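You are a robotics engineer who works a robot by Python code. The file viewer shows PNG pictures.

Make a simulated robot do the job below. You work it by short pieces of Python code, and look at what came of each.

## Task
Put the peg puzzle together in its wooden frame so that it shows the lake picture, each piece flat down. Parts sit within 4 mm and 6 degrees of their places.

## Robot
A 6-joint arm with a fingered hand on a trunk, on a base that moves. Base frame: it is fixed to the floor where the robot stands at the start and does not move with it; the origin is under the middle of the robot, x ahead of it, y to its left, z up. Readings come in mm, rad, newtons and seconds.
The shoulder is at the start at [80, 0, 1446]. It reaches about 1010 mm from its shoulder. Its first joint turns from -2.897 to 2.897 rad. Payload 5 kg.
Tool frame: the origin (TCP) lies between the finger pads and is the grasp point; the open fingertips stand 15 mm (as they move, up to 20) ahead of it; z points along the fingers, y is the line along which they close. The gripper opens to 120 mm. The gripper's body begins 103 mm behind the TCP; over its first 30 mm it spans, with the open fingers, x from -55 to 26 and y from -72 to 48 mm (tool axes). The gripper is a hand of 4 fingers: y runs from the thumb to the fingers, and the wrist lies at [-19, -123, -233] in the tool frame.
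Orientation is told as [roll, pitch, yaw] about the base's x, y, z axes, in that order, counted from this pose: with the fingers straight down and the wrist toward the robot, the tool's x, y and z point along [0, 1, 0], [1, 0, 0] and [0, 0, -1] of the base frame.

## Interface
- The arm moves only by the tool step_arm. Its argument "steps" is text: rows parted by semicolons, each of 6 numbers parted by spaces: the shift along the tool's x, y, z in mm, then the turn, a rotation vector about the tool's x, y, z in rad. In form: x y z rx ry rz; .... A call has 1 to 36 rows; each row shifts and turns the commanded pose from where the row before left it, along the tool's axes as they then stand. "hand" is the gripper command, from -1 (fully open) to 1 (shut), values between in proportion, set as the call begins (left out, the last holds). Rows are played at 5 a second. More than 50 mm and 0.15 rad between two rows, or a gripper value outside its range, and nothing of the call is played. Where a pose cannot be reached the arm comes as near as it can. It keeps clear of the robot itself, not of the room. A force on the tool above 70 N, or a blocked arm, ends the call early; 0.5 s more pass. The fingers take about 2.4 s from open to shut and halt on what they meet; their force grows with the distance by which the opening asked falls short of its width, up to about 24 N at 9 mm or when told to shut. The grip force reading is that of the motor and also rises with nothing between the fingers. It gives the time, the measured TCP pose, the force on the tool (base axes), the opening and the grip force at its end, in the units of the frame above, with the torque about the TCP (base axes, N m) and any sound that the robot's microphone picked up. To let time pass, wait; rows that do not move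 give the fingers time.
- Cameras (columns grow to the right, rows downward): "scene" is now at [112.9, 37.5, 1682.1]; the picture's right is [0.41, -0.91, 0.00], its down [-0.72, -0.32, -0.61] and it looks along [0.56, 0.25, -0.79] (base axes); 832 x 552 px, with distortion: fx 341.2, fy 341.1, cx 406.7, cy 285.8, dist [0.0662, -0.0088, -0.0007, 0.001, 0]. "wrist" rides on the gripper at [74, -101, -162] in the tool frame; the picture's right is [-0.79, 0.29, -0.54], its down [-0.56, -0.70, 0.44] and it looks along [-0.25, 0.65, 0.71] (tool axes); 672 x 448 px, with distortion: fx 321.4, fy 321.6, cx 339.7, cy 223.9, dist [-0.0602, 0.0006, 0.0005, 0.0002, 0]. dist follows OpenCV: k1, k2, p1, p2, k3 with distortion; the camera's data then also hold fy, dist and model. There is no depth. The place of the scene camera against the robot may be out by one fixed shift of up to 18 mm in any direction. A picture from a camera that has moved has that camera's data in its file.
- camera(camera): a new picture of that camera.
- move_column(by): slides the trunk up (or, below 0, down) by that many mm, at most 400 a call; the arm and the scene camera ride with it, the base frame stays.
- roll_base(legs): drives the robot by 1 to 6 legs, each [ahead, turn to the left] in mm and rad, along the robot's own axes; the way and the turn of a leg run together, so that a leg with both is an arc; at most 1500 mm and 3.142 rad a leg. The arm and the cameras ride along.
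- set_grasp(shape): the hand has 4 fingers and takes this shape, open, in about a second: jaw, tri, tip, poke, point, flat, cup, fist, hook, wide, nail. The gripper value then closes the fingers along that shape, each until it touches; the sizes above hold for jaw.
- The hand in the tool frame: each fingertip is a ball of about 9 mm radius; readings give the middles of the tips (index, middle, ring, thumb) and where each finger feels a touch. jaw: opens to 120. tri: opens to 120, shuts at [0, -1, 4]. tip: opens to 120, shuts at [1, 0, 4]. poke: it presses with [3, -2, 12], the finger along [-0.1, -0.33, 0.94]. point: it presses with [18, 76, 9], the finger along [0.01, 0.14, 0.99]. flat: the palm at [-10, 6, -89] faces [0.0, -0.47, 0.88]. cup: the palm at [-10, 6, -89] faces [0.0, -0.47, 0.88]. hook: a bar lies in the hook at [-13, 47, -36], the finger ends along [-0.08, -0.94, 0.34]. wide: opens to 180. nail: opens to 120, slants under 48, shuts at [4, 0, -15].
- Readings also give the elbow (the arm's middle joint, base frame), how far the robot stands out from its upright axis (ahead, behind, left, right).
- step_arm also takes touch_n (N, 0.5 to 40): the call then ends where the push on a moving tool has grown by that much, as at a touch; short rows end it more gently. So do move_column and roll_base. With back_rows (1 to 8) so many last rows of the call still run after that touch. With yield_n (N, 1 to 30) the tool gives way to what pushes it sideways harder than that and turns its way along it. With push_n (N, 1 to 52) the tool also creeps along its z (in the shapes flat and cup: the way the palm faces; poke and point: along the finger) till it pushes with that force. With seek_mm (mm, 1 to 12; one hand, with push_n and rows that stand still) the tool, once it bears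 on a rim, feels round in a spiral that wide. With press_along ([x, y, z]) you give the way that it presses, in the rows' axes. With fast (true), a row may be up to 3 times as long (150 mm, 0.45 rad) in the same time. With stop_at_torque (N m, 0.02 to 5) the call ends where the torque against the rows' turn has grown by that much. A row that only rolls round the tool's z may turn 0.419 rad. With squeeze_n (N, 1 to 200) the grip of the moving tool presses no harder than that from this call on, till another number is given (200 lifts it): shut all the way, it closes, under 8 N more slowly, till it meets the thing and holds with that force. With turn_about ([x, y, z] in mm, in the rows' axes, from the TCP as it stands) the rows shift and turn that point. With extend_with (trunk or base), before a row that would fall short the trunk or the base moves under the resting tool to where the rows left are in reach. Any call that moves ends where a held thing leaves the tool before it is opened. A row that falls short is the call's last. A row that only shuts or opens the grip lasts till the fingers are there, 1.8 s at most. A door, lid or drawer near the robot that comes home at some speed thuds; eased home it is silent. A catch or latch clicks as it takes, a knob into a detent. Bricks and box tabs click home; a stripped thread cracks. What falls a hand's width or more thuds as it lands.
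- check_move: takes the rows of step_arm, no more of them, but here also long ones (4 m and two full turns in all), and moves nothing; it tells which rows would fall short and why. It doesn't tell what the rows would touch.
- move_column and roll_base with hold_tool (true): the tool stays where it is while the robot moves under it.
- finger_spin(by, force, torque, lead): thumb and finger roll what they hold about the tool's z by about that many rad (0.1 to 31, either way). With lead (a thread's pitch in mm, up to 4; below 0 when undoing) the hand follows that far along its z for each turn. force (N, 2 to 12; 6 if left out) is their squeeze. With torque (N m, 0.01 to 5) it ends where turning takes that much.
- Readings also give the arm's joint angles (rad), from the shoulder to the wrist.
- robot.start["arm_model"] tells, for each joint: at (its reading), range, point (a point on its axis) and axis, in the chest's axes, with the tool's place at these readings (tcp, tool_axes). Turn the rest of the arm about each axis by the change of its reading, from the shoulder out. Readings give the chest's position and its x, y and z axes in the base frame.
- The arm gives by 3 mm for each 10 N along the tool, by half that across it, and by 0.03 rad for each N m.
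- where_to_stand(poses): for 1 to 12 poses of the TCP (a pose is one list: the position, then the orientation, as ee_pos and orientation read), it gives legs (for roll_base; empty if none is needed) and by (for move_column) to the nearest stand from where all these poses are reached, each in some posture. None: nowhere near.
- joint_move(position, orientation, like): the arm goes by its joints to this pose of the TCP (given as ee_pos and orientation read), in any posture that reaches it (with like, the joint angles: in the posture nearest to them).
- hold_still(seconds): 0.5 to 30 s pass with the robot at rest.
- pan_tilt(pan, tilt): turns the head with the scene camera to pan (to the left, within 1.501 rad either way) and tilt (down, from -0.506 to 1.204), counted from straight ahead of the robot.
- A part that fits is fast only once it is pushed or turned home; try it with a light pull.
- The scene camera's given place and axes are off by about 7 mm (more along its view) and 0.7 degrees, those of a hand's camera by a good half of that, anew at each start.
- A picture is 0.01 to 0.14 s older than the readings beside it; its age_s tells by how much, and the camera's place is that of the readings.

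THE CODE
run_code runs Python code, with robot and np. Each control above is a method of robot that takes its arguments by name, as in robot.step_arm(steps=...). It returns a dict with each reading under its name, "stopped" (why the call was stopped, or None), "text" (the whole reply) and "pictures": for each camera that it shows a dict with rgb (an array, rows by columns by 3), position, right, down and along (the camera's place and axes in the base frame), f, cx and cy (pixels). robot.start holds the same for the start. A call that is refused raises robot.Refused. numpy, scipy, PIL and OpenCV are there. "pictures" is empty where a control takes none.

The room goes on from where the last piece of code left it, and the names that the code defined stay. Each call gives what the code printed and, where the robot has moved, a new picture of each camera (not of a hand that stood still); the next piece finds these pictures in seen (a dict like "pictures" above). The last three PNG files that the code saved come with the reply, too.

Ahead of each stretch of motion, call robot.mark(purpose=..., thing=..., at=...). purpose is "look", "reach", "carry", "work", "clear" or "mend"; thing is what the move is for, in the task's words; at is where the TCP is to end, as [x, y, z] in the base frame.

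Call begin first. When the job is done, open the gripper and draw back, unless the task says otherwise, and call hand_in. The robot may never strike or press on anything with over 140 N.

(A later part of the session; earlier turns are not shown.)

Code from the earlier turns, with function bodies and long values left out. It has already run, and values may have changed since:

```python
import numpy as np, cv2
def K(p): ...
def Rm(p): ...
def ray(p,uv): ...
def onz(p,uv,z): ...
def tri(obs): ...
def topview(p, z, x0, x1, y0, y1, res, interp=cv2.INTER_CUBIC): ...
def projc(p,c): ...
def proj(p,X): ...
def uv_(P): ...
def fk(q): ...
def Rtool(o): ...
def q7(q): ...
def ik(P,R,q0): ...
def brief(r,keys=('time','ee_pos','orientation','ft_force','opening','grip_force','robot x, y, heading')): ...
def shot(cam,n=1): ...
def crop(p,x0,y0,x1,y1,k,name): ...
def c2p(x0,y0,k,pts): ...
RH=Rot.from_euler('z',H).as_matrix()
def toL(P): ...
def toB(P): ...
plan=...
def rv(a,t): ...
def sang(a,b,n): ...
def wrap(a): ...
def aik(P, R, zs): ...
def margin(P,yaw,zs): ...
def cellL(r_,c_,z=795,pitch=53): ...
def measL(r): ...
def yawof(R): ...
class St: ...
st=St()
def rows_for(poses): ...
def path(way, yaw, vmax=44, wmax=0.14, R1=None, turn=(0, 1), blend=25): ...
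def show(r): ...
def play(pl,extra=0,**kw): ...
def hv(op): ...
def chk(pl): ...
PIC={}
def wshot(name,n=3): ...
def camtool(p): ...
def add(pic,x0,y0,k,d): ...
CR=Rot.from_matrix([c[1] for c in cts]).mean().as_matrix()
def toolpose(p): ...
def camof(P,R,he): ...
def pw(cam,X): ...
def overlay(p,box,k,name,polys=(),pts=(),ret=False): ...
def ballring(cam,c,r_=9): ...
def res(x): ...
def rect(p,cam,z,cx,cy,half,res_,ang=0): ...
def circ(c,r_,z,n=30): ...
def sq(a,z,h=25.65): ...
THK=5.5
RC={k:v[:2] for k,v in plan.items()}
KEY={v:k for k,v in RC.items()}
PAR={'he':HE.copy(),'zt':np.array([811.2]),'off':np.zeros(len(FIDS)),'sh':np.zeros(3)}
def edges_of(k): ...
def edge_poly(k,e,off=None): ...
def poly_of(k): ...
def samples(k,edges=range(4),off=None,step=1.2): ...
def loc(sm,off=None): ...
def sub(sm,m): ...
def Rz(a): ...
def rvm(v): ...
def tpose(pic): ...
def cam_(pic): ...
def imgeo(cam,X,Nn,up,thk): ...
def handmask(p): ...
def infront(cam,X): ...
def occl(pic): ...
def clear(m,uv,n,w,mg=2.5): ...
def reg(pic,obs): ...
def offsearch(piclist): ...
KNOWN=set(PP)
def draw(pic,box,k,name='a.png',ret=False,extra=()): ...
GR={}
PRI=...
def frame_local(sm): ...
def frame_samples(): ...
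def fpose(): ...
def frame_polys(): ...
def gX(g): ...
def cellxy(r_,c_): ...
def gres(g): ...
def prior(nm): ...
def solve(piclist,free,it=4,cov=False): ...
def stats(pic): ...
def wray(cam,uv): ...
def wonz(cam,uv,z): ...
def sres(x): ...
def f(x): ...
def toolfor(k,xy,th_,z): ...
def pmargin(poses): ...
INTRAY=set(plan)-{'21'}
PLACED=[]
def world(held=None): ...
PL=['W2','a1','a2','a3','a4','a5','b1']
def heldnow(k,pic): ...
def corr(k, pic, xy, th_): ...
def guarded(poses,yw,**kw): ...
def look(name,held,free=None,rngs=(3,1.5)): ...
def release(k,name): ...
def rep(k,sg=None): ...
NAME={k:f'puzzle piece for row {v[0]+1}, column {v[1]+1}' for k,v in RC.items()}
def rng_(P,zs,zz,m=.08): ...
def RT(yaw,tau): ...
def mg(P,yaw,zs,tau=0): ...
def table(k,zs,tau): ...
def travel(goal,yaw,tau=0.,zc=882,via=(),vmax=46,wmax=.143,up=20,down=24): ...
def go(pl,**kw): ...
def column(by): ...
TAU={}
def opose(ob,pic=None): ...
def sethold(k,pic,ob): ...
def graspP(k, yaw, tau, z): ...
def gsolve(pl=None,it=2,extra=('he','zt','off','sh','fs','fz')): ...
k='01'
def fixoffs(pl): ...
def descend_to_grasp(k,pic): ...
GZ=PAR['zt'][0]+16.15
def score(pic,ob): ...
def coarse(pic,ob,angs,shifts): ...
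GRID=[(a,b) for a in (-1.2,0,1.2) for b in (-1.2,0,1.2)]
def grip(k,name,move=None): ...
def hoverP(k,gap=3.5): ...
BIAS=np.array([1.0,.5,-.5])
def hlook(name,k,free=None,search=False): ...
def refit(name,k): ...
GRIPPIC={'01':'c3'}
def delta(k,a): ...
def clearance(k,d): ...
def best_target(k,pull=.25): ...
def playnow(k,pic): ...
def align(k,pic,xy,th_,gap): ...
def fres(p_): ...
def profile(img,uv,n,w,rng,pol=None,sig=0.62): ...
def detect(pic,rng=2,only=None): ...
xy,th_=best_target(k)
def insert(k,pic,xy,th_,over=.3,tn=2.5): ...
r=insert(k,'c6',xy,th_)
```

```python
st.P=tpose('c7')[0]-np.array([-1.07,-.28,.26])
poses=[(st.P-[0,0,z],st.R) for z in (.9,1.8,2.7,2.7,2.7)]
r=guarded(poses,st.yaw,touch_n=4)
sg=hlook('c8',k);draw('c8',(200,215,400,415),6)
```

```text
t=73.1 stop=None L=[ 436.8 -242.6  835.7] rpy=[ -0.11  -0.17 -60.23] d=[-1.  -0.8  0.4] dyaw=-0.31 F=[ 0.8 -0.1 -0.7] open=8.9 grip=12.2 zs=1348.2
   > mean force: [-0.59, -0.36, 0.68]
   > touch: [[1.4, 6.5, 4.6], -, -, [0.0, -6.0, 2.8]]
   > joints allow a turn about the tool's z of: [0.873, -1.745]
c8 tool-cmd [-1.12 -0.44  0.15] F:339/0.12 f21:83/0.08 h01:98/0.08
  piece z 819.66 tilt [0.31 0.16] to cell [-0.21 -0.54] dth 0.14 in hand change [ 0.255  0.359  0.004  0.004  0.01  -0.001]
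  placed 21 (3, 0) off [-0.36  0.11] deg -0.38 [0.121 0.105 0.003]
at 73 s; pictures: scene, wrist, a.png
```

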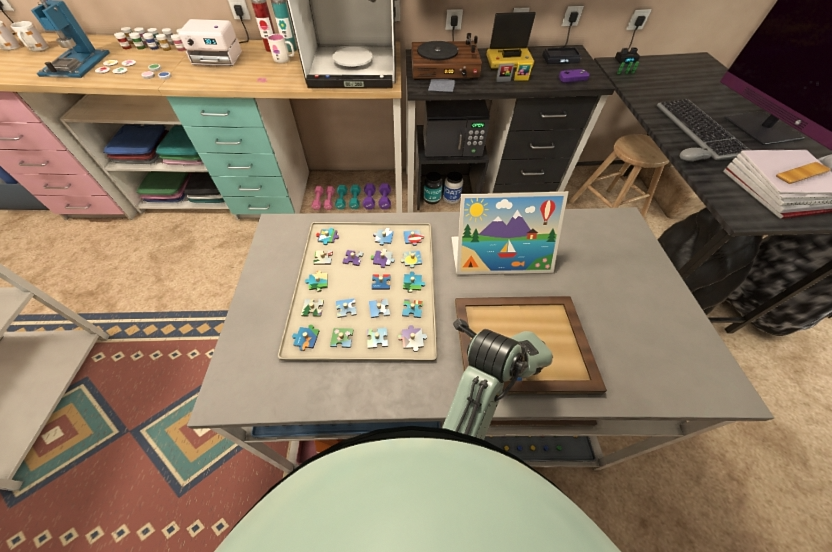

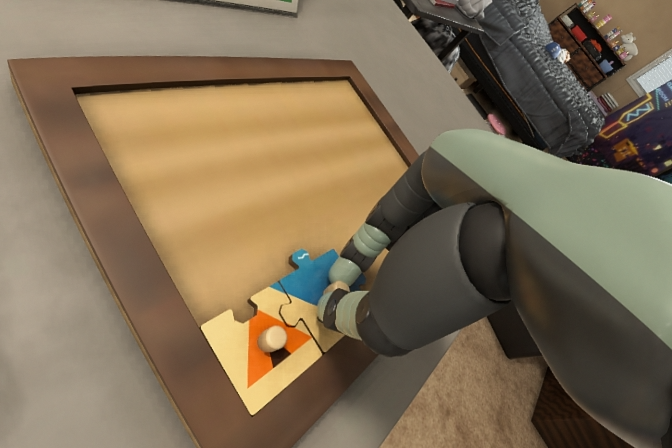

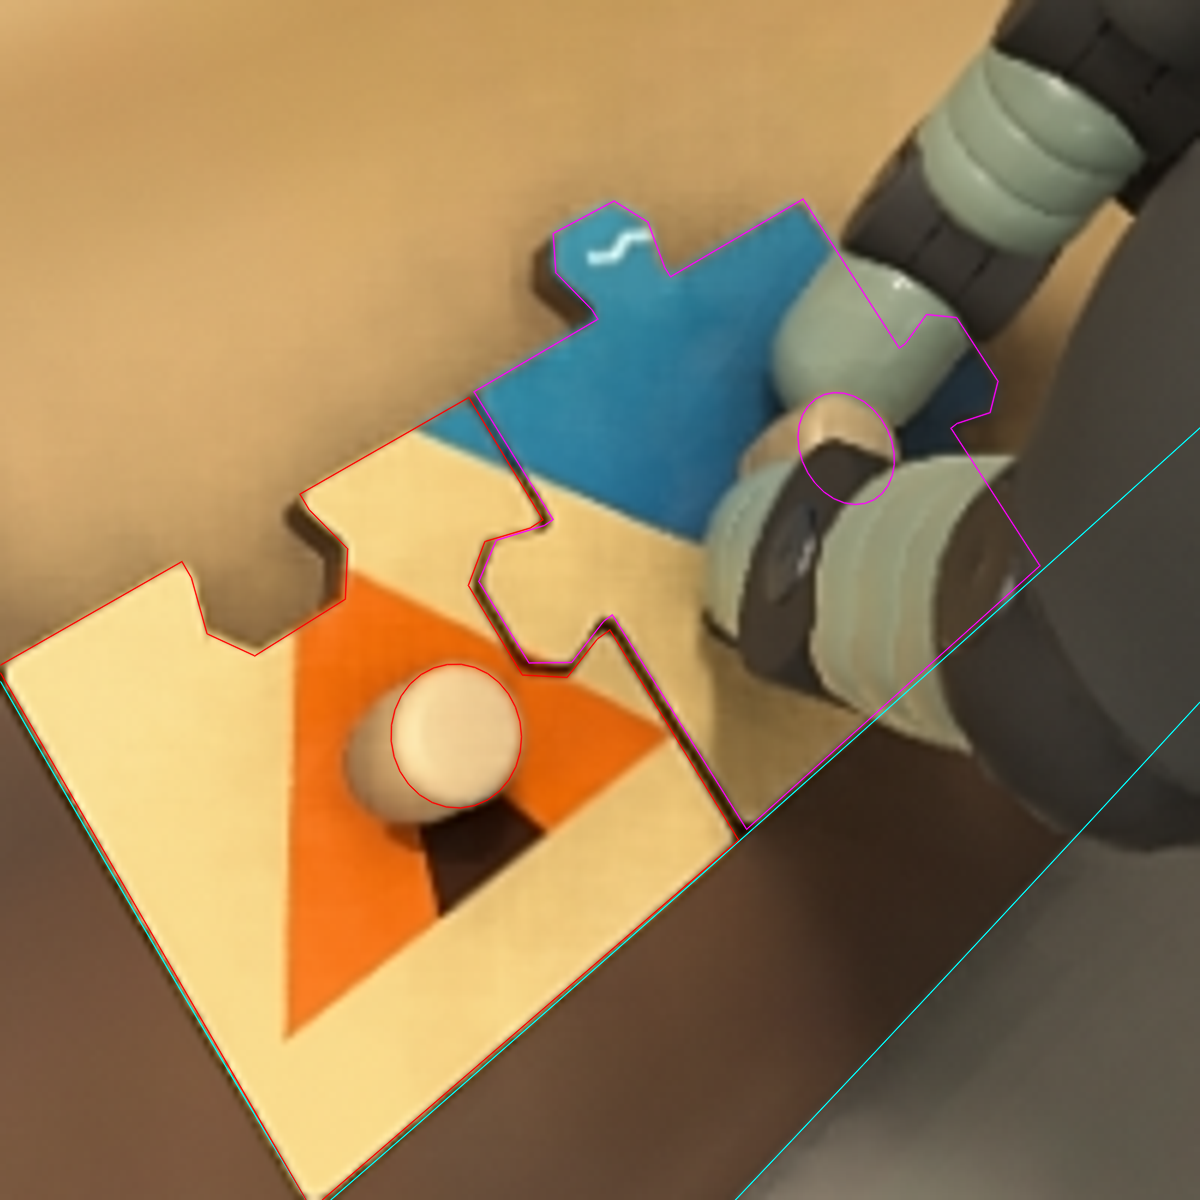

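```python
def release(k,name):
    P,e=heldnow(k,PL[-1]);PAR['f'+k]=np.r_[P[:2],e[2]];a=PAR['f'+k].copy()
    robot.mark(purpose="clear",thing=NAME[k],at=toB(st.P+[0,0,45]).tolist())
    r=play(([(st.P,st.R)],st.yaw,st.tilt),extra=1,hand=hv(25));PLACED.append(k)
    PRI['f'+k]=(a,np.array([.3,.3,.01]));nb=['f'+KEY[n] for _,_,f,n in edges_of(k) if f and KEY[n] in PLACED]
    for o in nb: PRI[o]=(PAR[o].copy(),np.array([.3,.3,.01]))
    sg=look(name,None,['f'+k]+nb,rngs=(2.5,1.5))
    for o in ['f'+k]+nb: rep(o[1:],sg);PRI[o]=(PAR[o].copy(),np.array([.3,.3,.01]))
def discover(pic):
    for k in sorted(INTRAY-KNOWN):
        ob='t'+k;cam=cam_(pic);P,R=opose(ob,pic)
        if not infront(cam,P)[0]: continue
        sm=samples(k);X=loc(sm)@R.T+P;uv,n,w=imgeo(cam,X,np.c_[sm['n'],np.zeros(len(X))]@R.T,R[:,2],THK)
        if clear(occl(pic)[0],uv,n,w).mean()<.4: continue
        coarse(pic,ob,range(-14,15,3),[(a,b) for a in (-2,0,2) for b in (-2,0,2)]);s=coarse(pic,ob,np.arange(-2,2.1,1),[(a*.7,b*.7) for a,b in GRID])
        KNOWN.add(k)
        for rng in (2.5,1.5): detect(pic,rng,[ob]);solve([pic],[ob])
        print('found',k,'score %.2f'%s,PAR[ob][:2],np.degrees(wrap(PAR[ob][2]+np.radians(plan[k][2]))).round(1))
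def approach(k,yawdeg,name,tau=0.,z=None,**kw):
    yw=np.radians(yawdeg);TAU[k]=np.radians(tau);z=z or (GZ+5 if k in KNOWN else 850)
    robot.mark(purpose="reach",thing=NAME[k],at=toB(graspP(k,yw,TAU[k],GZ)).tolist())
    go(travel(graspP(k,yw,TAU[k],z)+BIAS,yw,TAU[k],**kw),extra=2)
    look(name,None,rngs=(4,2));discover(name);fixoffs([name]);detect(name,1.5);solve([name],['c'+name,'t'+k])
    print('to go',(graspP(k,st.yaw,TAU[k],GZ)-tpose(name)[0]).round(2))
BIAS=np.array([1.1,.6,-.4])
release('01','c9')
k='22';approach(k,-40,'d1',zc=875);draw('d1',(0,0,672,448),2)
```

```text
t=74.9 stop=None L=[ 436.9 -242.7  835.7] rpy=[ -0.11  -0.17 -60.23] d=[-0.9 -0.9  0.4] dyaw=-0.31 F=[-0.8 -0.7  0. ] open=26.6 grip=0.0 zs=1348.2
   > mean force: [0.12, 0.13, -0.04]
   > joints allow a turn about the tool's z of: [0.873, -1.745]
c9 tool [ 436.74 -242.27  835.45] minus cmd [-1.03 -0.46  0.15] F:337/0.12 f21:85/0.07 f01:34/0.11
  placed 01 (3, 1) off [-0.36 -0.33] deg 0.24 [0.134 0.213 0.005]
  placed 21 (3, 0) off [-0.32  0.09] deg -0.37 [0.111 0.098 0.003]
rows 15 margin 0.31 
t=78.4 stop=None L=[710.   66.5 850.2] rpy=[  0.11   0.29 -40.29] d=[-0.1 -0.1  0.6] dyaw=-0.29 F=[ 0.2 -1.4  0.2] open=26.5 grip=0.0 zs=1348.2
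   > mean force: [0.33, -0.38, -0.18]
   > joints allow a turn about the tool's z of: [1.396, -2.618]
d1 tool [709.53  66.09 849.79] minus cmd [-0.54 -0.46  0.19] t00:61/0.14 t02:113/0.09 t10:47/0.12 t11:121/0.12 t20:34/0.11 t31:6/0.04 t32:59/0.13 t33:95/0.10 F:74/0.07
found 03 score 0.78 [886.714 -25.623] 6.5
found 12 score 0.81 [799.319  65.9  ] -8.1
found 13 score 0.80 [797.097 -23.671] 6.5
found 22 score 0.85 [709.464  68.035] -0.8
offset ('V', 1, 0) 0.0 0.814217291124222
to go [  0.4    0.63 -22.95]
at 78 s; pictures: scene, wrist, a.png
```

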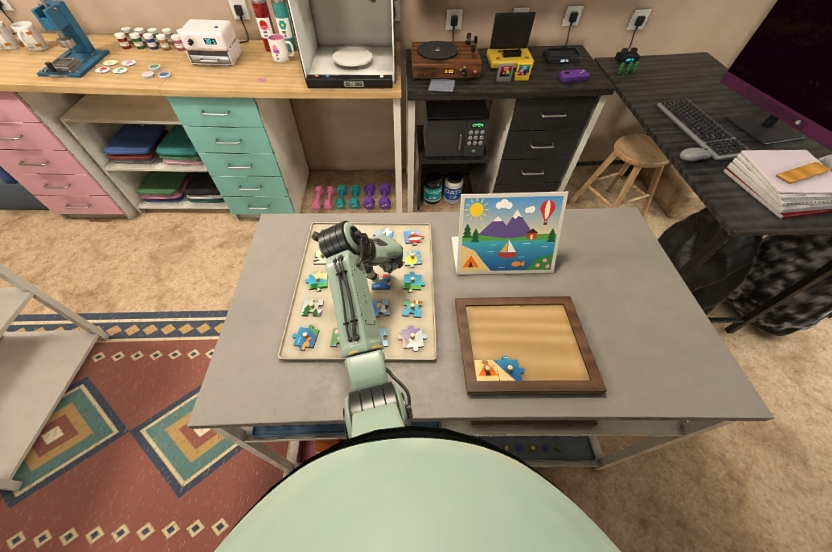

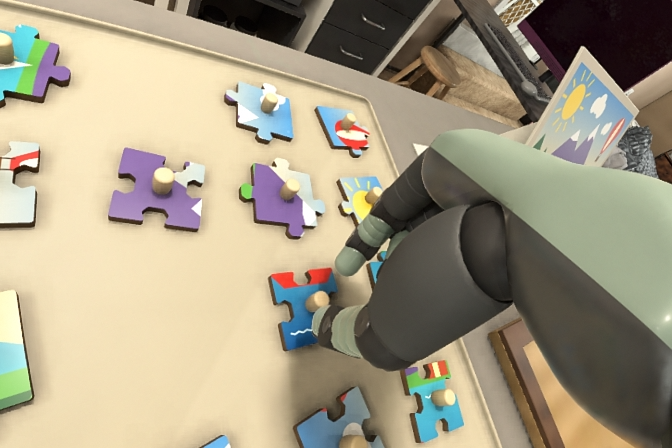

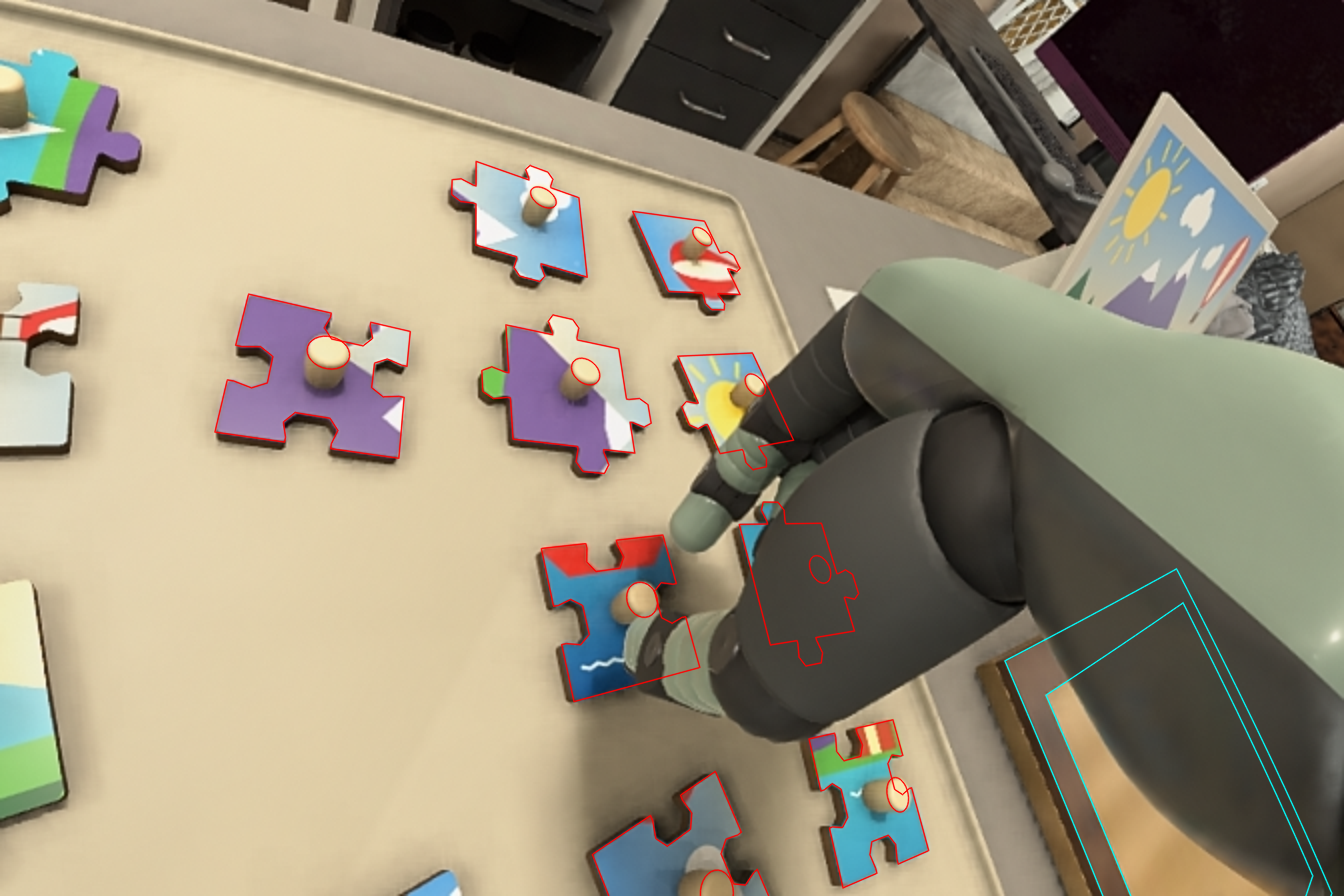

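```python
def take(k,pic,name):
    tg=descend_to_grasp(k,pic);d=tg-st.P
    if -d[2]>9: pl=path([tg+[0,0,14],tg],st.yaw,vmax=9,blend=4)
    else: pl=([(np.r_[tg[:2],st.P[2]+d[2]*f] ,st.R) for f in (.5,.85,1)],st.yaw,st.tilt)
    play(pl);grip(k,name);GRIPPIC[k]=name
def grip(k,name):
    play(([(st.P,st.R)],st.yaw,st.tilt),extra=2,hand=1.0,squeeze_n=12)
    INTRAY.discard(k);ob='t'+k+'b';PAR[ob]=PAR['t'+k].copy();PAR[ob][2]+=np.radians(4)
    wshot(name);reg(name,world()+[ob]);PL.append(name)
    oth=[o for o in world() if o!=ob];detect(name,3,oth);solve([name],['c'+name])
    s=coarse(name,ob,range(-10,11,2),GRID)
    for rng in (2.5,1.5):
        detect(name,rng);sg=solve([name],['c'+name,ob])
    print(name,'score %.2f'%s,stats(name),'| moved',(PAR[ob][:2]-PAR['t'+k][:2]).round(2),'%.1f deg'%np.degrees(PAR[ob][2]-PAR['t'+k][2]),'in hand',sethold(k,name,ob),'sd',sg['c'+name][:3])
    assert 6<st.last['opening']<12 and s>.55
def bring(k,name,gap=3.,droll=0,**kw):
    Ph,yw=hoverP(k,gap);yw+=np.radians(droll);Ph[2]+=4.2*(np.cos(TAU[k])-1)*0
    robot.mark(purpose="carry",thing=NAME[k],at=toB(Ph-[0,0,8.5]).tolist())
    go(travel(Ph,yw,TAU[k],**kw),extra=3)
    hlook(name,k,search=True);xy,th_=best_target(k);playnow(k,name);return xy,th_
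def align(k,pic,xy,th_,gap=1.2):
    Pc,yw=corr(k,pic,xy,th_);P,e=heldnow(k,pic);Pc[2]=st.P[2]+(PAR['fz'][1]+THK+gap-P[2])
    print('  move',(Pc-st.P).round(2),'%.2f deg'%np.degrees(yw-st.yaw))
    n=int(max(1,np.ceil(np.linalg.norm(Pc-st.P)/2.5),np.ceil(abs(yw-st.yaw)/.05)))
    poses=[(st.P+(Pc-st.P)*i/n,RT(st.yaw+(yw-st.yaw)*i/n,st.tilt[1])) for i in range(1,n+1)]
    return play((poses,yw,st.tilt),extra=3)
sg=gsolve();GZ=PAR['zt'][0]+16.1
take(k,'d1','d2');xy,th_=bring(k,'d3');draw('d3',(200,215,400,415),6)
```

```text
he [-0.278 -1.775  2.242] [0.014 0.381 0.345] +- [0.371 0.357 0.556] zt [810.917] F [ 515.172 -292.046    0.008] [104.106 129.568  24.421] [819.847 820.   ] [0.574 0.4  ]
corr [  0.5    0.91 -22.75]
t=79.5 stop=None L=[710.2  67.  828.1] rpy=[  0.11   0.29 -40.29] d=[-0.4 -0.4  1.3] dyaw=-0.29 F=[ 0.2 -0.2  0. ] open=26.5 grip=0.0 zs=1348.2
   > joints allow a turn about the tool's z of: [1.222, -2.618]
t=81.6 stop=None L=[710.2  67.  827.9] rpy=[  0.11   0.17 -40.29] d=[-0.4 -0.4  1.1] dyaw=-0.29 F=[ 0.4  0.4 -0.3] open=8.2 grip=12.1 zs=1348.2
   > mean force: [-0.12, 0.05, -0.04]
   > touch: [[3.0, 3.9, 6.1], -, -, [0.5, -7.1, 3.1]]
   > joints allow a turn about the tool's z of: [1.222, -2.618]
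d2 score 0.80 t00:48/0.17 t02:113/0.12 t03:97/0.09 t10:38/0.14 t11:120/0.12 t12:118/0.10 t13:58/0.08 t20:29/0.11 t32:56/0.08 t33:105/0.08 F:48/0.07 t22b:68/0.15 | moved [-0.43 -0.12] 12.1 deg in hand [ -1.716   1.08  -16.87   -0.001  -0.003   0.9  ] sd [0.038 0.035 0.039]
rows 16 margin 0.34 
t=85.5 stop=None L=[ 438.5 -294.9  846.7] rpy=[ -0.23  -0.06 -51.18] d=[-0.2 -0.8  1.7] dyaw=-0.03 F=[0.2 0.  0.5] open=6.8 grip=11.9 zs=1348.2
   > mean force: [0.15, -0.09, -0.07]
   > touch: [[2.2, 3.8, 5.4], -, -, [1.0, -7.2, 4.6]]
   > joints allow a turn about the tool's z of: [1.047, -1.571]
d3 tool-cmd [-1.14 -0.71  0.63] F:287/0.13 f21:73/0.10 f01:74/0.07 h22:22/0.88
  piece z 828.73 tilt [-0.3  -0.02] to cell [-0.24 -0.42] dth -0.43 in hand change [ 0.095 -0.306  0.008  0.001 -0.    -0.008]
  placed 01 (3, 1) off [-0.41 -0.38] deg 0.28 [0.072 0.149 0.004]
  target off [-0.12 -0.44] 0.29 deg play 0.51
  play now 0.32
at 86 s; pictures: scene, wrist, a.png
```

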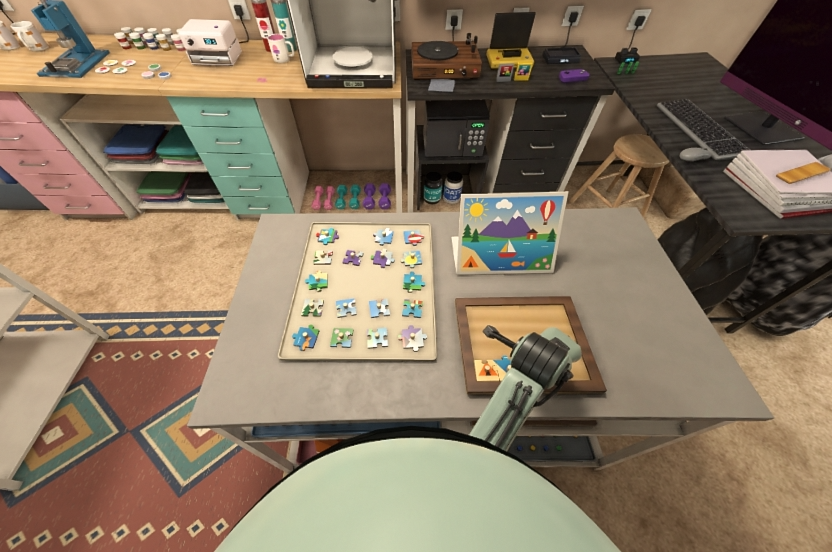

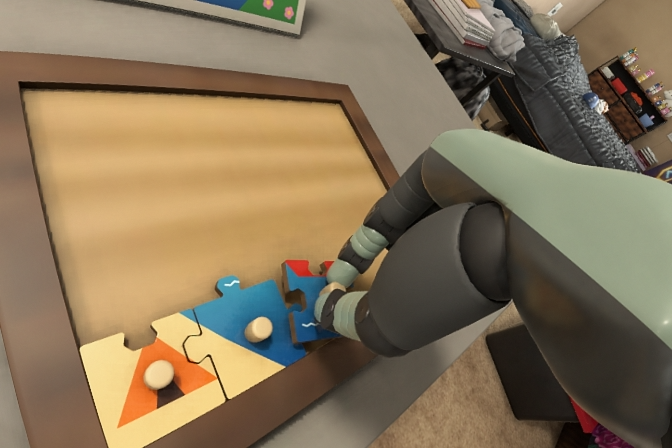

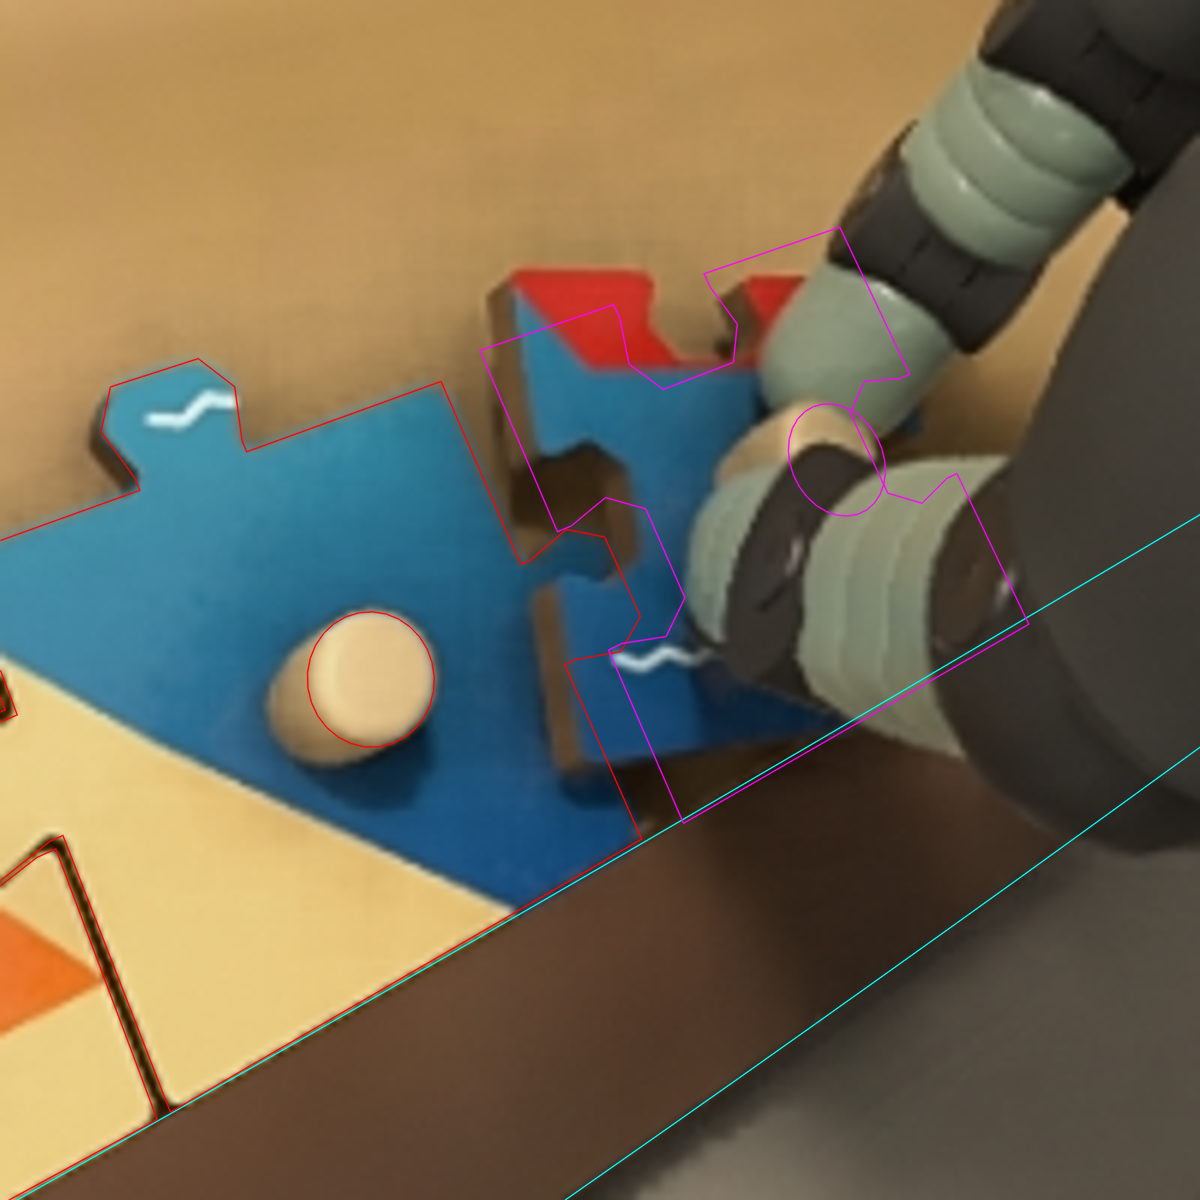

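```python
def hlook(name,k,free=None,search=False,new=True):
    if new: wshot(name);reg(name,world(k));PL.append(name)
    ob='h'+k
    if search:
        detect(name,3,[o for o in world() if o[0]!='f']);GR[name]=[g for g in GR[name] if g['ob'][0] not in 'hf'];solve([name],['c'+name])
        coarse(name,ob,np.arange(-28,28.1,2),[(0,0)]);s=coarse(name,ob,np.arange(-2,2.1,1),[(a*.7,b*.7) for a,b in GRID]);print('  search score %.2f'%s)
    old=PRI[ob][0].copy();PRI[ob][0][5]=PAR[ob][5]
    nb=['f'+KEY[n] for _,_,f,n in edges_of(k) if f and KEY[n] in PLACED] if free is None else free
    for rng in (3,1.5):
        detect(name,rng);sg=solve([name],['c'+name,ob]+nb)
    P,e=heldnow(k,name);PRI[ob][0][5]=PAR[ob][5]
    print(name,'tool-cmd',(tpose(name)[0]-st.P).round(2),stats(name))
    print('  piece z %.2f'%P[2],'tilt',np.degrees(e[:2]).round(2),'to cell',(P[:2]-cellxy(*RC[k])).round(2),'dth %.2f'%np.degrees(wrap(e[2]-PAR['F'][2])),'in hand change',(PAR[ob]-old)[:3].round(2),np.degrees(PAR[ob]-old)[3:].round(2),'sd',sg[ob][:3].round(2),np.degrees(sg[ob][3:]).round(2))
    for o in nb: rep(o[1:],sg)
    return sg
PRI['h22'][1][:]=[.7,1,1,.03,.02,.05]
hlook('d3',k,search=True,new=False);draw('d3',(250,225,390,365),8)
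draw('d2',(250,225,390,365),8,'b.png')
print(st.last['fingertips'])
```

```text
search score 0.71
d3 tool-cmd [-1.15 -0.71  0.61] F:287/0.13 f21:73/0.10 f01:75/0.07 h22:93/0.13
  piece z 828.21 tilt [0.84 0.65] to cell [0.61 0.87] dth -17.44 in hand change [-0.38  1.16 -0.5 ] [  0.55   1.25 -17.46] sd [0.34 0.21 0.64] [0.95 0.62 0.39]
  placed 01 (3, 1) off [-0.4  -0.42] deg 0.32 [0.072 0.144 0.003]
[[2.0, 9.8, 4.5], [-11.7, -2.9, -68.3], [-33.2, -5.3, -77.9], [1.4, -13.8, 3.4]]
at 86 s; pictures: a.png, b.png
```

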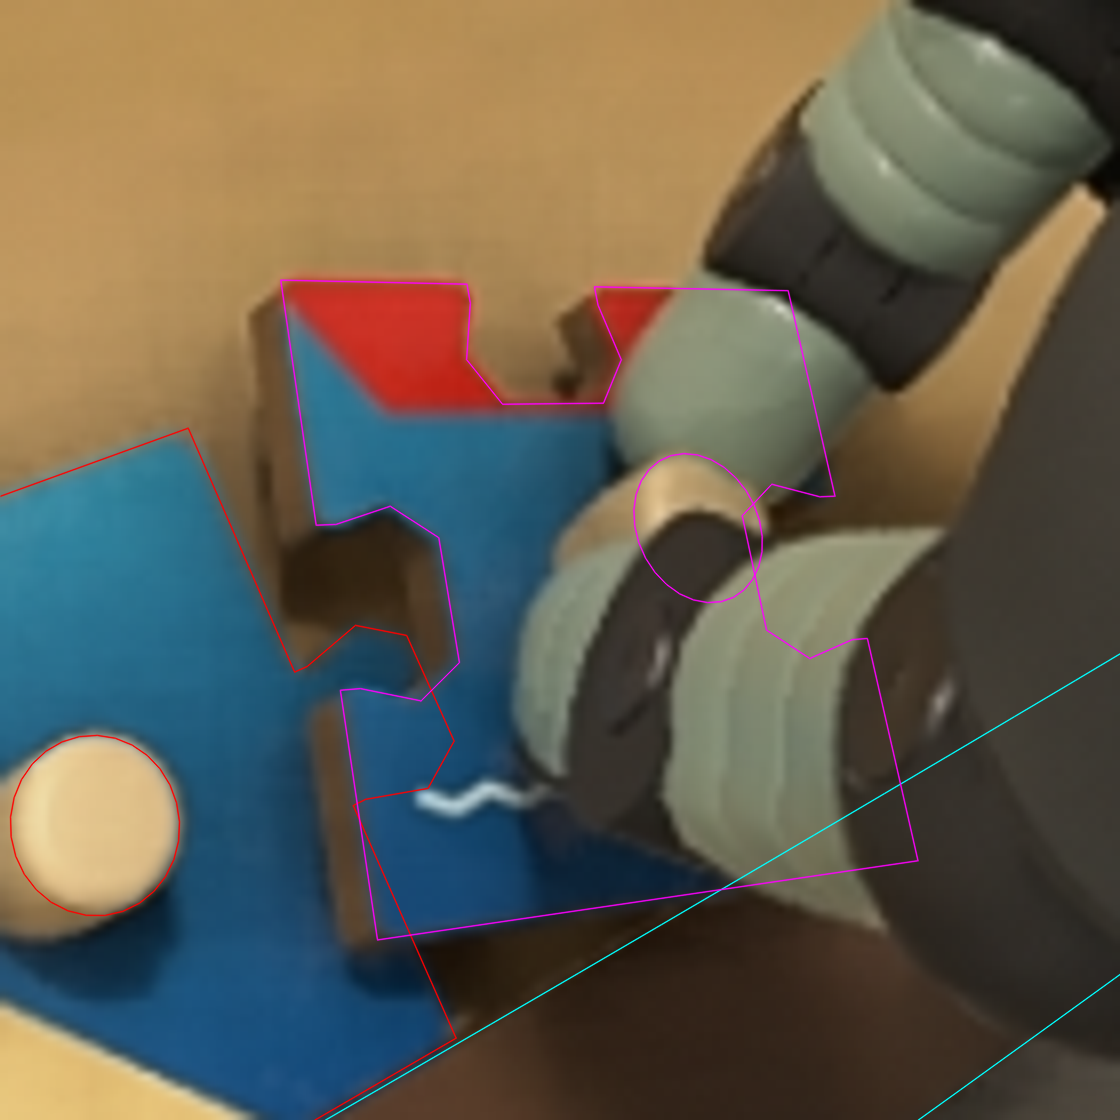

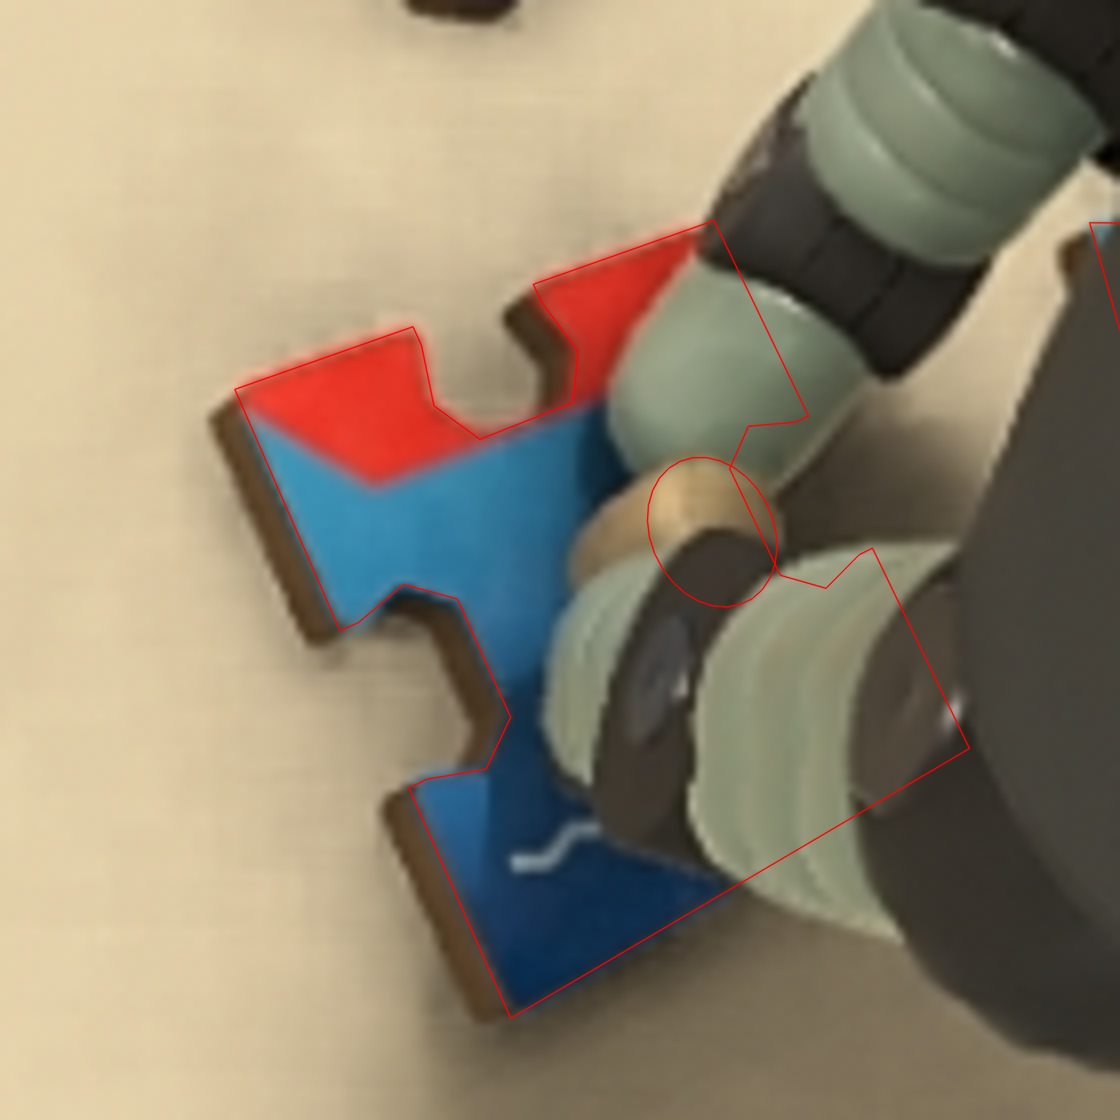

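```python
xy,th_=best_target(k);align(k,'d3',xy,th_,1.5)
hlook('d4',k,search=True);xy,th_=best_target(k);playnow(k,'d4');draw('d4',(200,215,400,415),6)
```

```text
target off [-0.1  -0.48] 0.29 deg play 0.53
  move [ 0.23 -1.33 -1.21] 17.73 deg
t=87.6 stop=None L=[ 438.8 -297.1  842.1] rpy=[  0.17  -0.06 -33.47] d=[-0.1 -1.7 -1.7] dyaw=-0.06 F=[ 0.6 -0.1 -0.2] open=6.9 grip=12.0 zs=1348.2
   > mean force: [0.17, -0.2, 0.05]
   > touch: [[1.5, 4.7, 4.8], -, -, [-0.3, -7.0, 3.4]]
   > joints allow a turn about the tool's z of: [1.396, -1.396]
  search score 0.65
d4 tool-cmd [-1.14 -0.83 -0.11] F:354/0.11 f21:85/0.18 f01:76/0.11 h22:100/0.12
  piece z 826.76 tilt [0.86 1.46] to cell [-1.11 -1.79] dth 15.61 in hand change [-0.59 -0.46 -0.02] [-0.53  1.88 15.43] sd [0.28 0.19 0.53] [0.88 0.56 0.3 ]
  placed 01 (3, 1) off [-0.46 -0.34] deg 0.17 [0.07  0.139 0.003]
  target off [-0.19 -0.4 ] 0.30 deg play 0.43
  play now -7.35
at 88 s; pictures: scene, wrist, a.png
```

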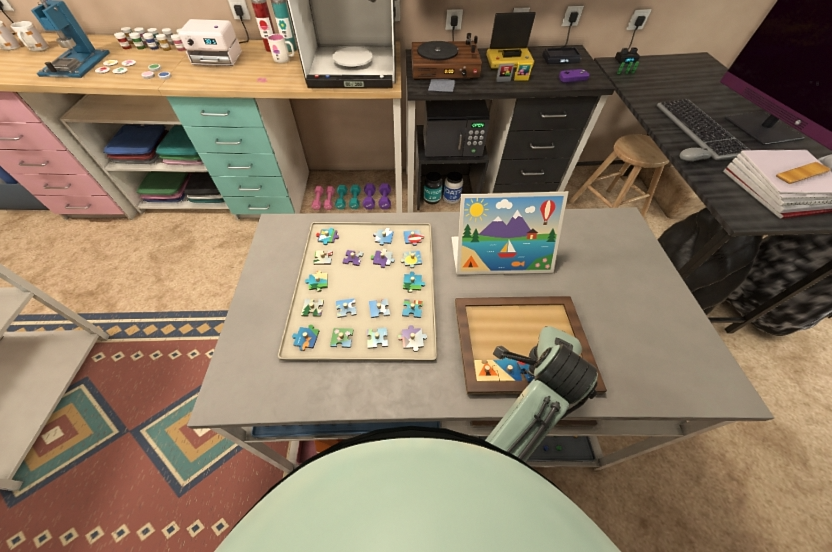

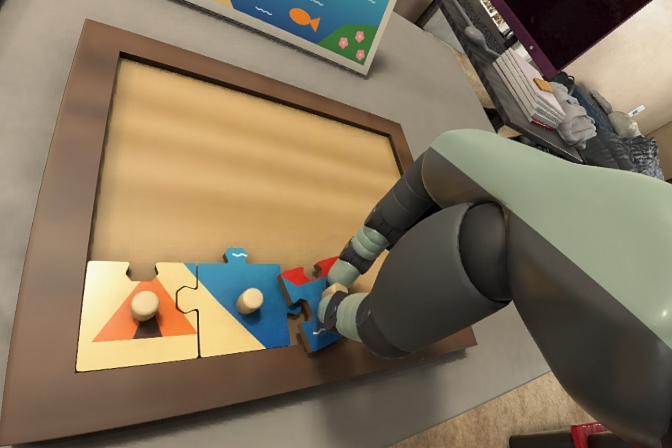

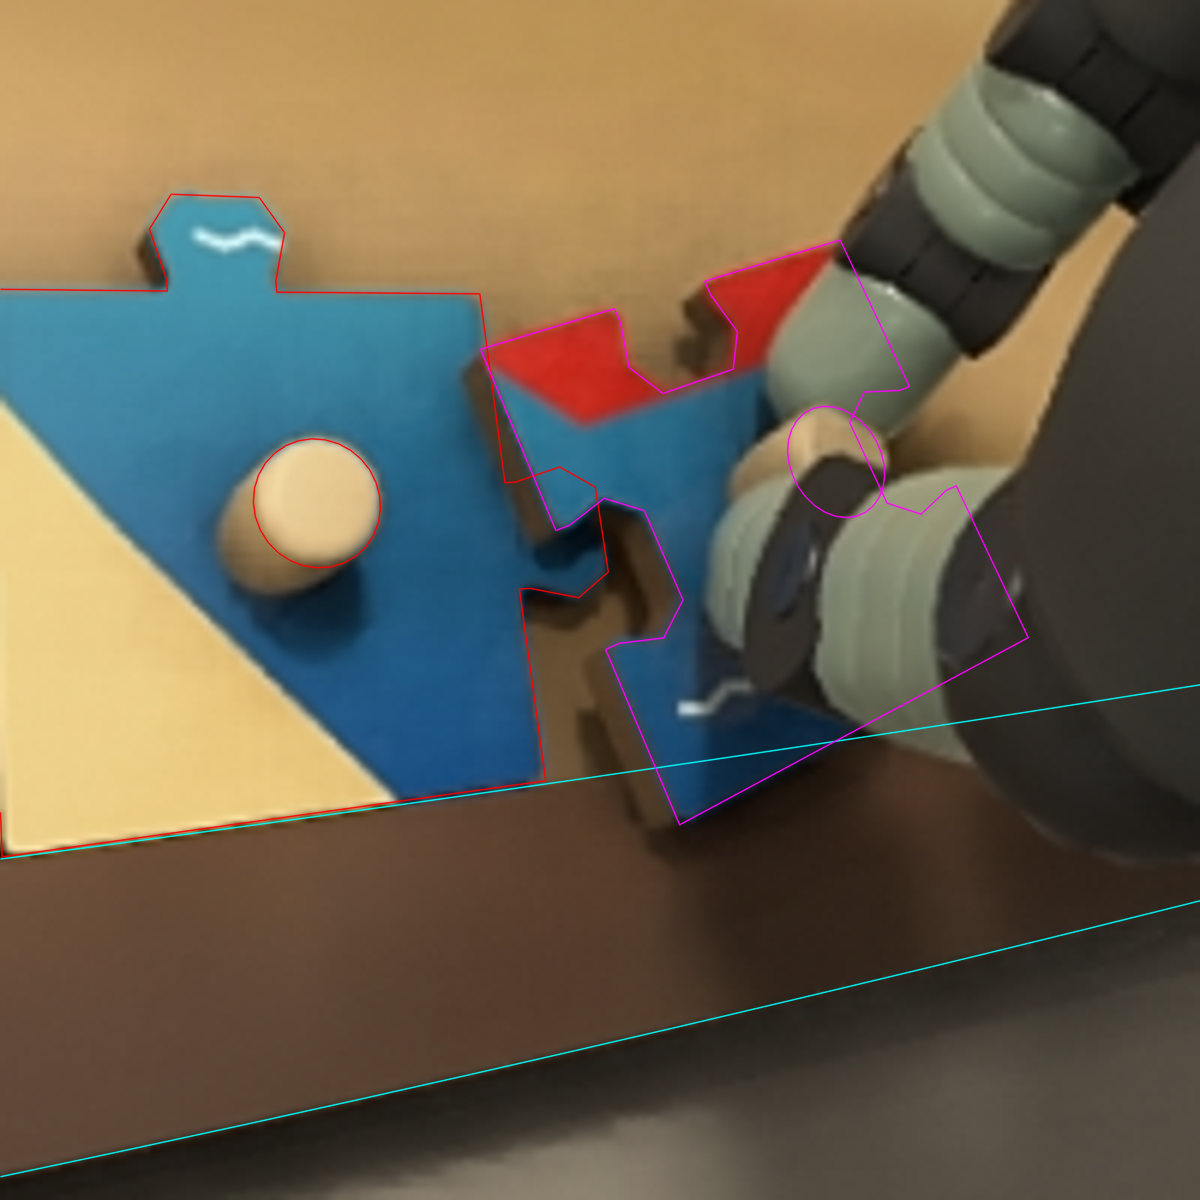

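```python
r=play(([(st.P,st.R)],st.yaw,st.tilt),extra=4,squeeze_n=5);print(r['fingertips'])
hlook('d5',k,search=True);draw('d5',(250,225,390,365),8)
```

```text
t=89.0 stop=None L=[ 438.8 -297.1  842.2] rpy=[  0.17  -0.06 -33.47] d=[-0.1 -1.7 -1.6] dyaw=-0.06 F=[ 0.1  0.3 -0.9] open=8.5 grip=4.8 zs=1348.2
   > mean force: [0.27, 0.13, -0.12]
   > touch: [[2.1, 4.1, 4.7], -, -, [1.7, -7.0, 4.2]]
   > joints allow a turn about the tool's z of: [1.396, -1.396]
[[1.9, 10.2, 5.7], [-11.7, -2.9, -68.3], [-33.7, -5.6, -77.7], [2.4, -15.3, 2.3]]
  search score 0.78
d5 tool-cmd [-1.01 -0.79 -0.07] F:358/0.10 f21:85/0.18 f01:74/0.07 h22:88/0.10
  piece z 826.49 tilt [0.85 0.72] to cell [ 0.33 -0.96] dth -3.63 in hand change [ 0.07  0.93 -0.33] [  0.38   1.32 -19.21] sd [0.35 0.21 0.65] [0.94 0.64 0.4 ]
  placed 01 (3, 1) off [-0.44 -0.39] deg 0.26 [0.069 0.14  0.003]
at 89 s; pictures: scene, wrist, a.png
```

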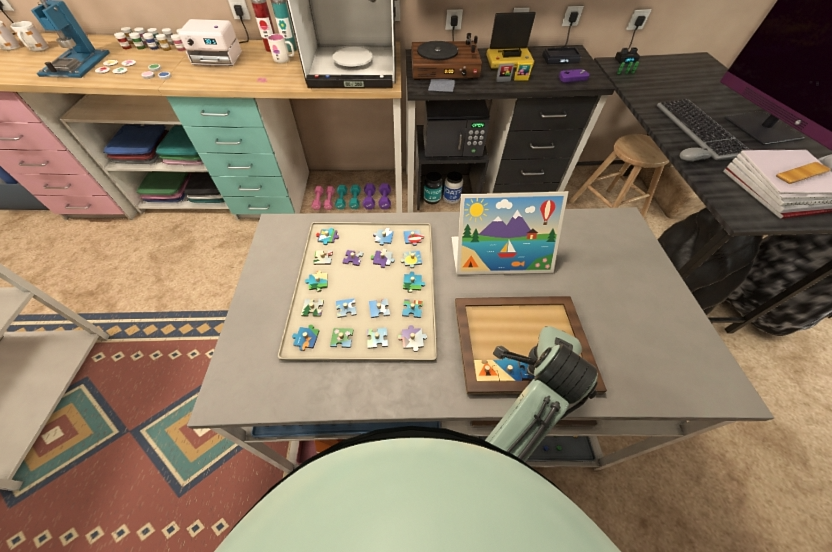

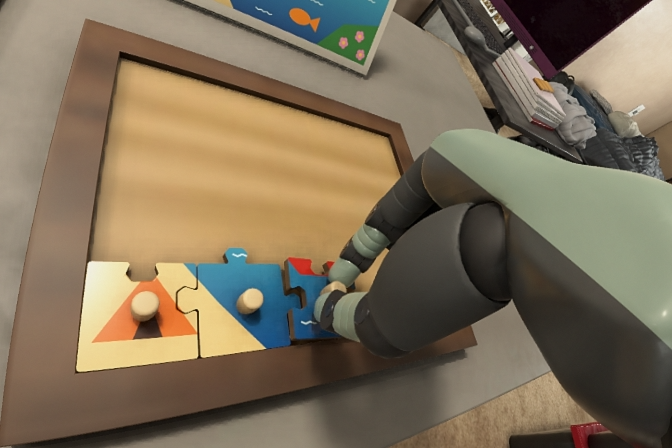

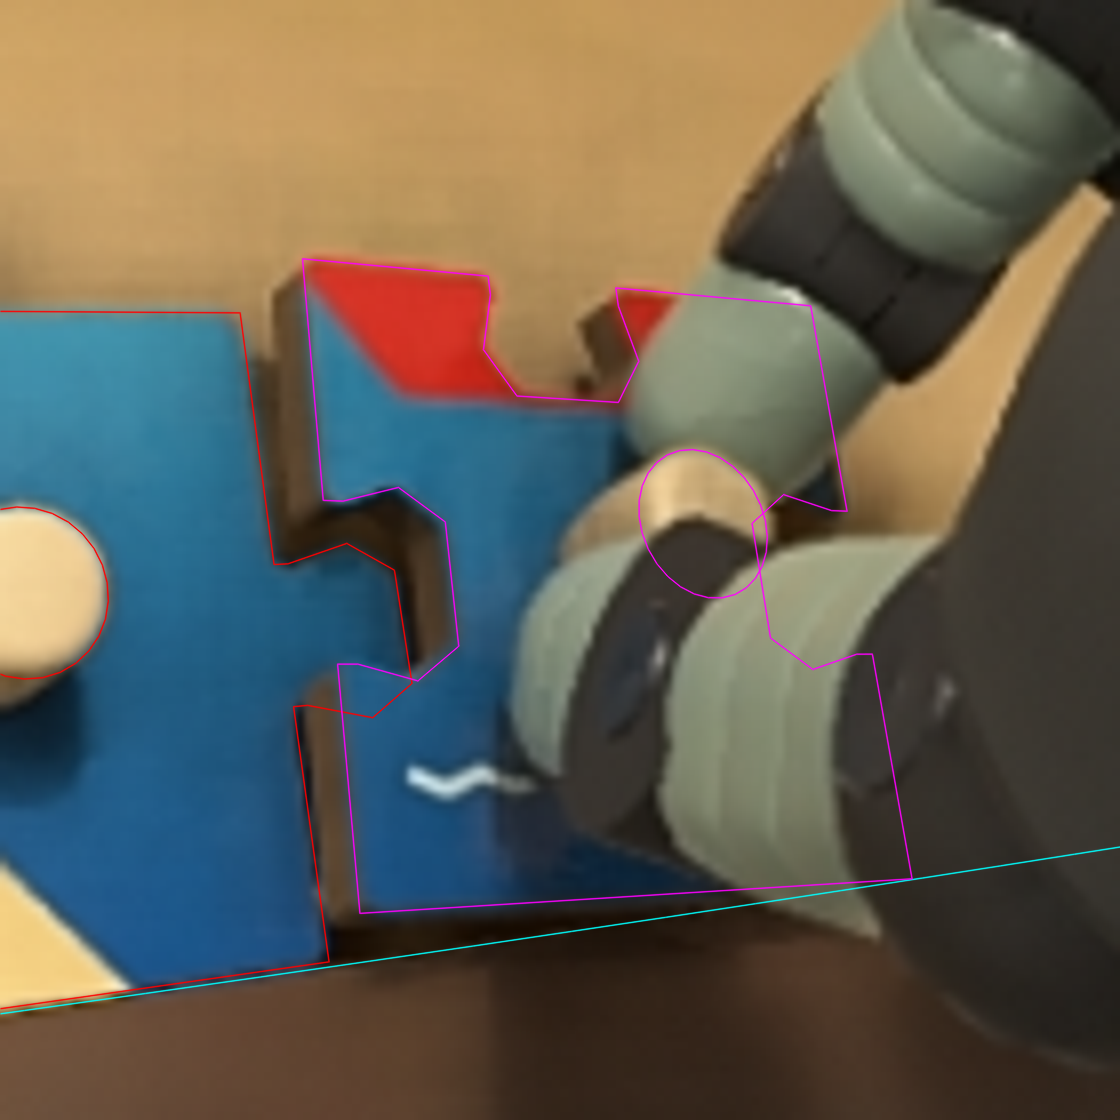

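```python
xy,th_=best_target(k);align(k,'d5',xy,th_,1.1)
hlook('d6',k,search=True);xy,th_=best_target(k);playnow(k,'d6');draw('d6',(250,225,390,365),8)
```

```text
target off [-0.15 -0.44] 0.29 deg play 0.48
  move [-0.3   0.54  0.11] 3.92 deg
t=90.1 stop=None L=[ 438.7 -296.4  845.8] rpy=[  0.11  -0.06 -29.86] d=[ 0.1 -1.6  1.9] dyaw=-0.37 F=[ 0.3 -0.4 -0.5] open=8.6 grip=5.3 zs=1348.2
   > mean force: [0.03, 0.21, -0.52]
   > touch: [[0.9, 4.1, 4.8], -, -, [1.9, -7.1, 3.7]]
   > joints allow a turn about the tool's z of: [1.571, -1.222]
  search score 0.81
d6 tool-cmd [-0.36 -1.01  0.64] F:285/0.10 f21:85/0.15 f01:69/0.12 h22:90/0.11
  piece z 827.51 tilt [-0.11 -0.75] to cell [ 0.28 -0.85] dth 4.08 in hand change [-0.07  0.65 -0.12] [ 0.35 -0.34  3.96] sd [0.33 0.21 0.63] [0.99 0.67 0.41]
  placed 01 (3, 1) off [-0.44 -0.34] deg 0.14 [0.078 0.157 0.004]
  target off [-0.19 -0.4 ] 0.28 deg play 0.44
  play now -0.80
at 90 s; pictures: scene, wrist, a.png
```

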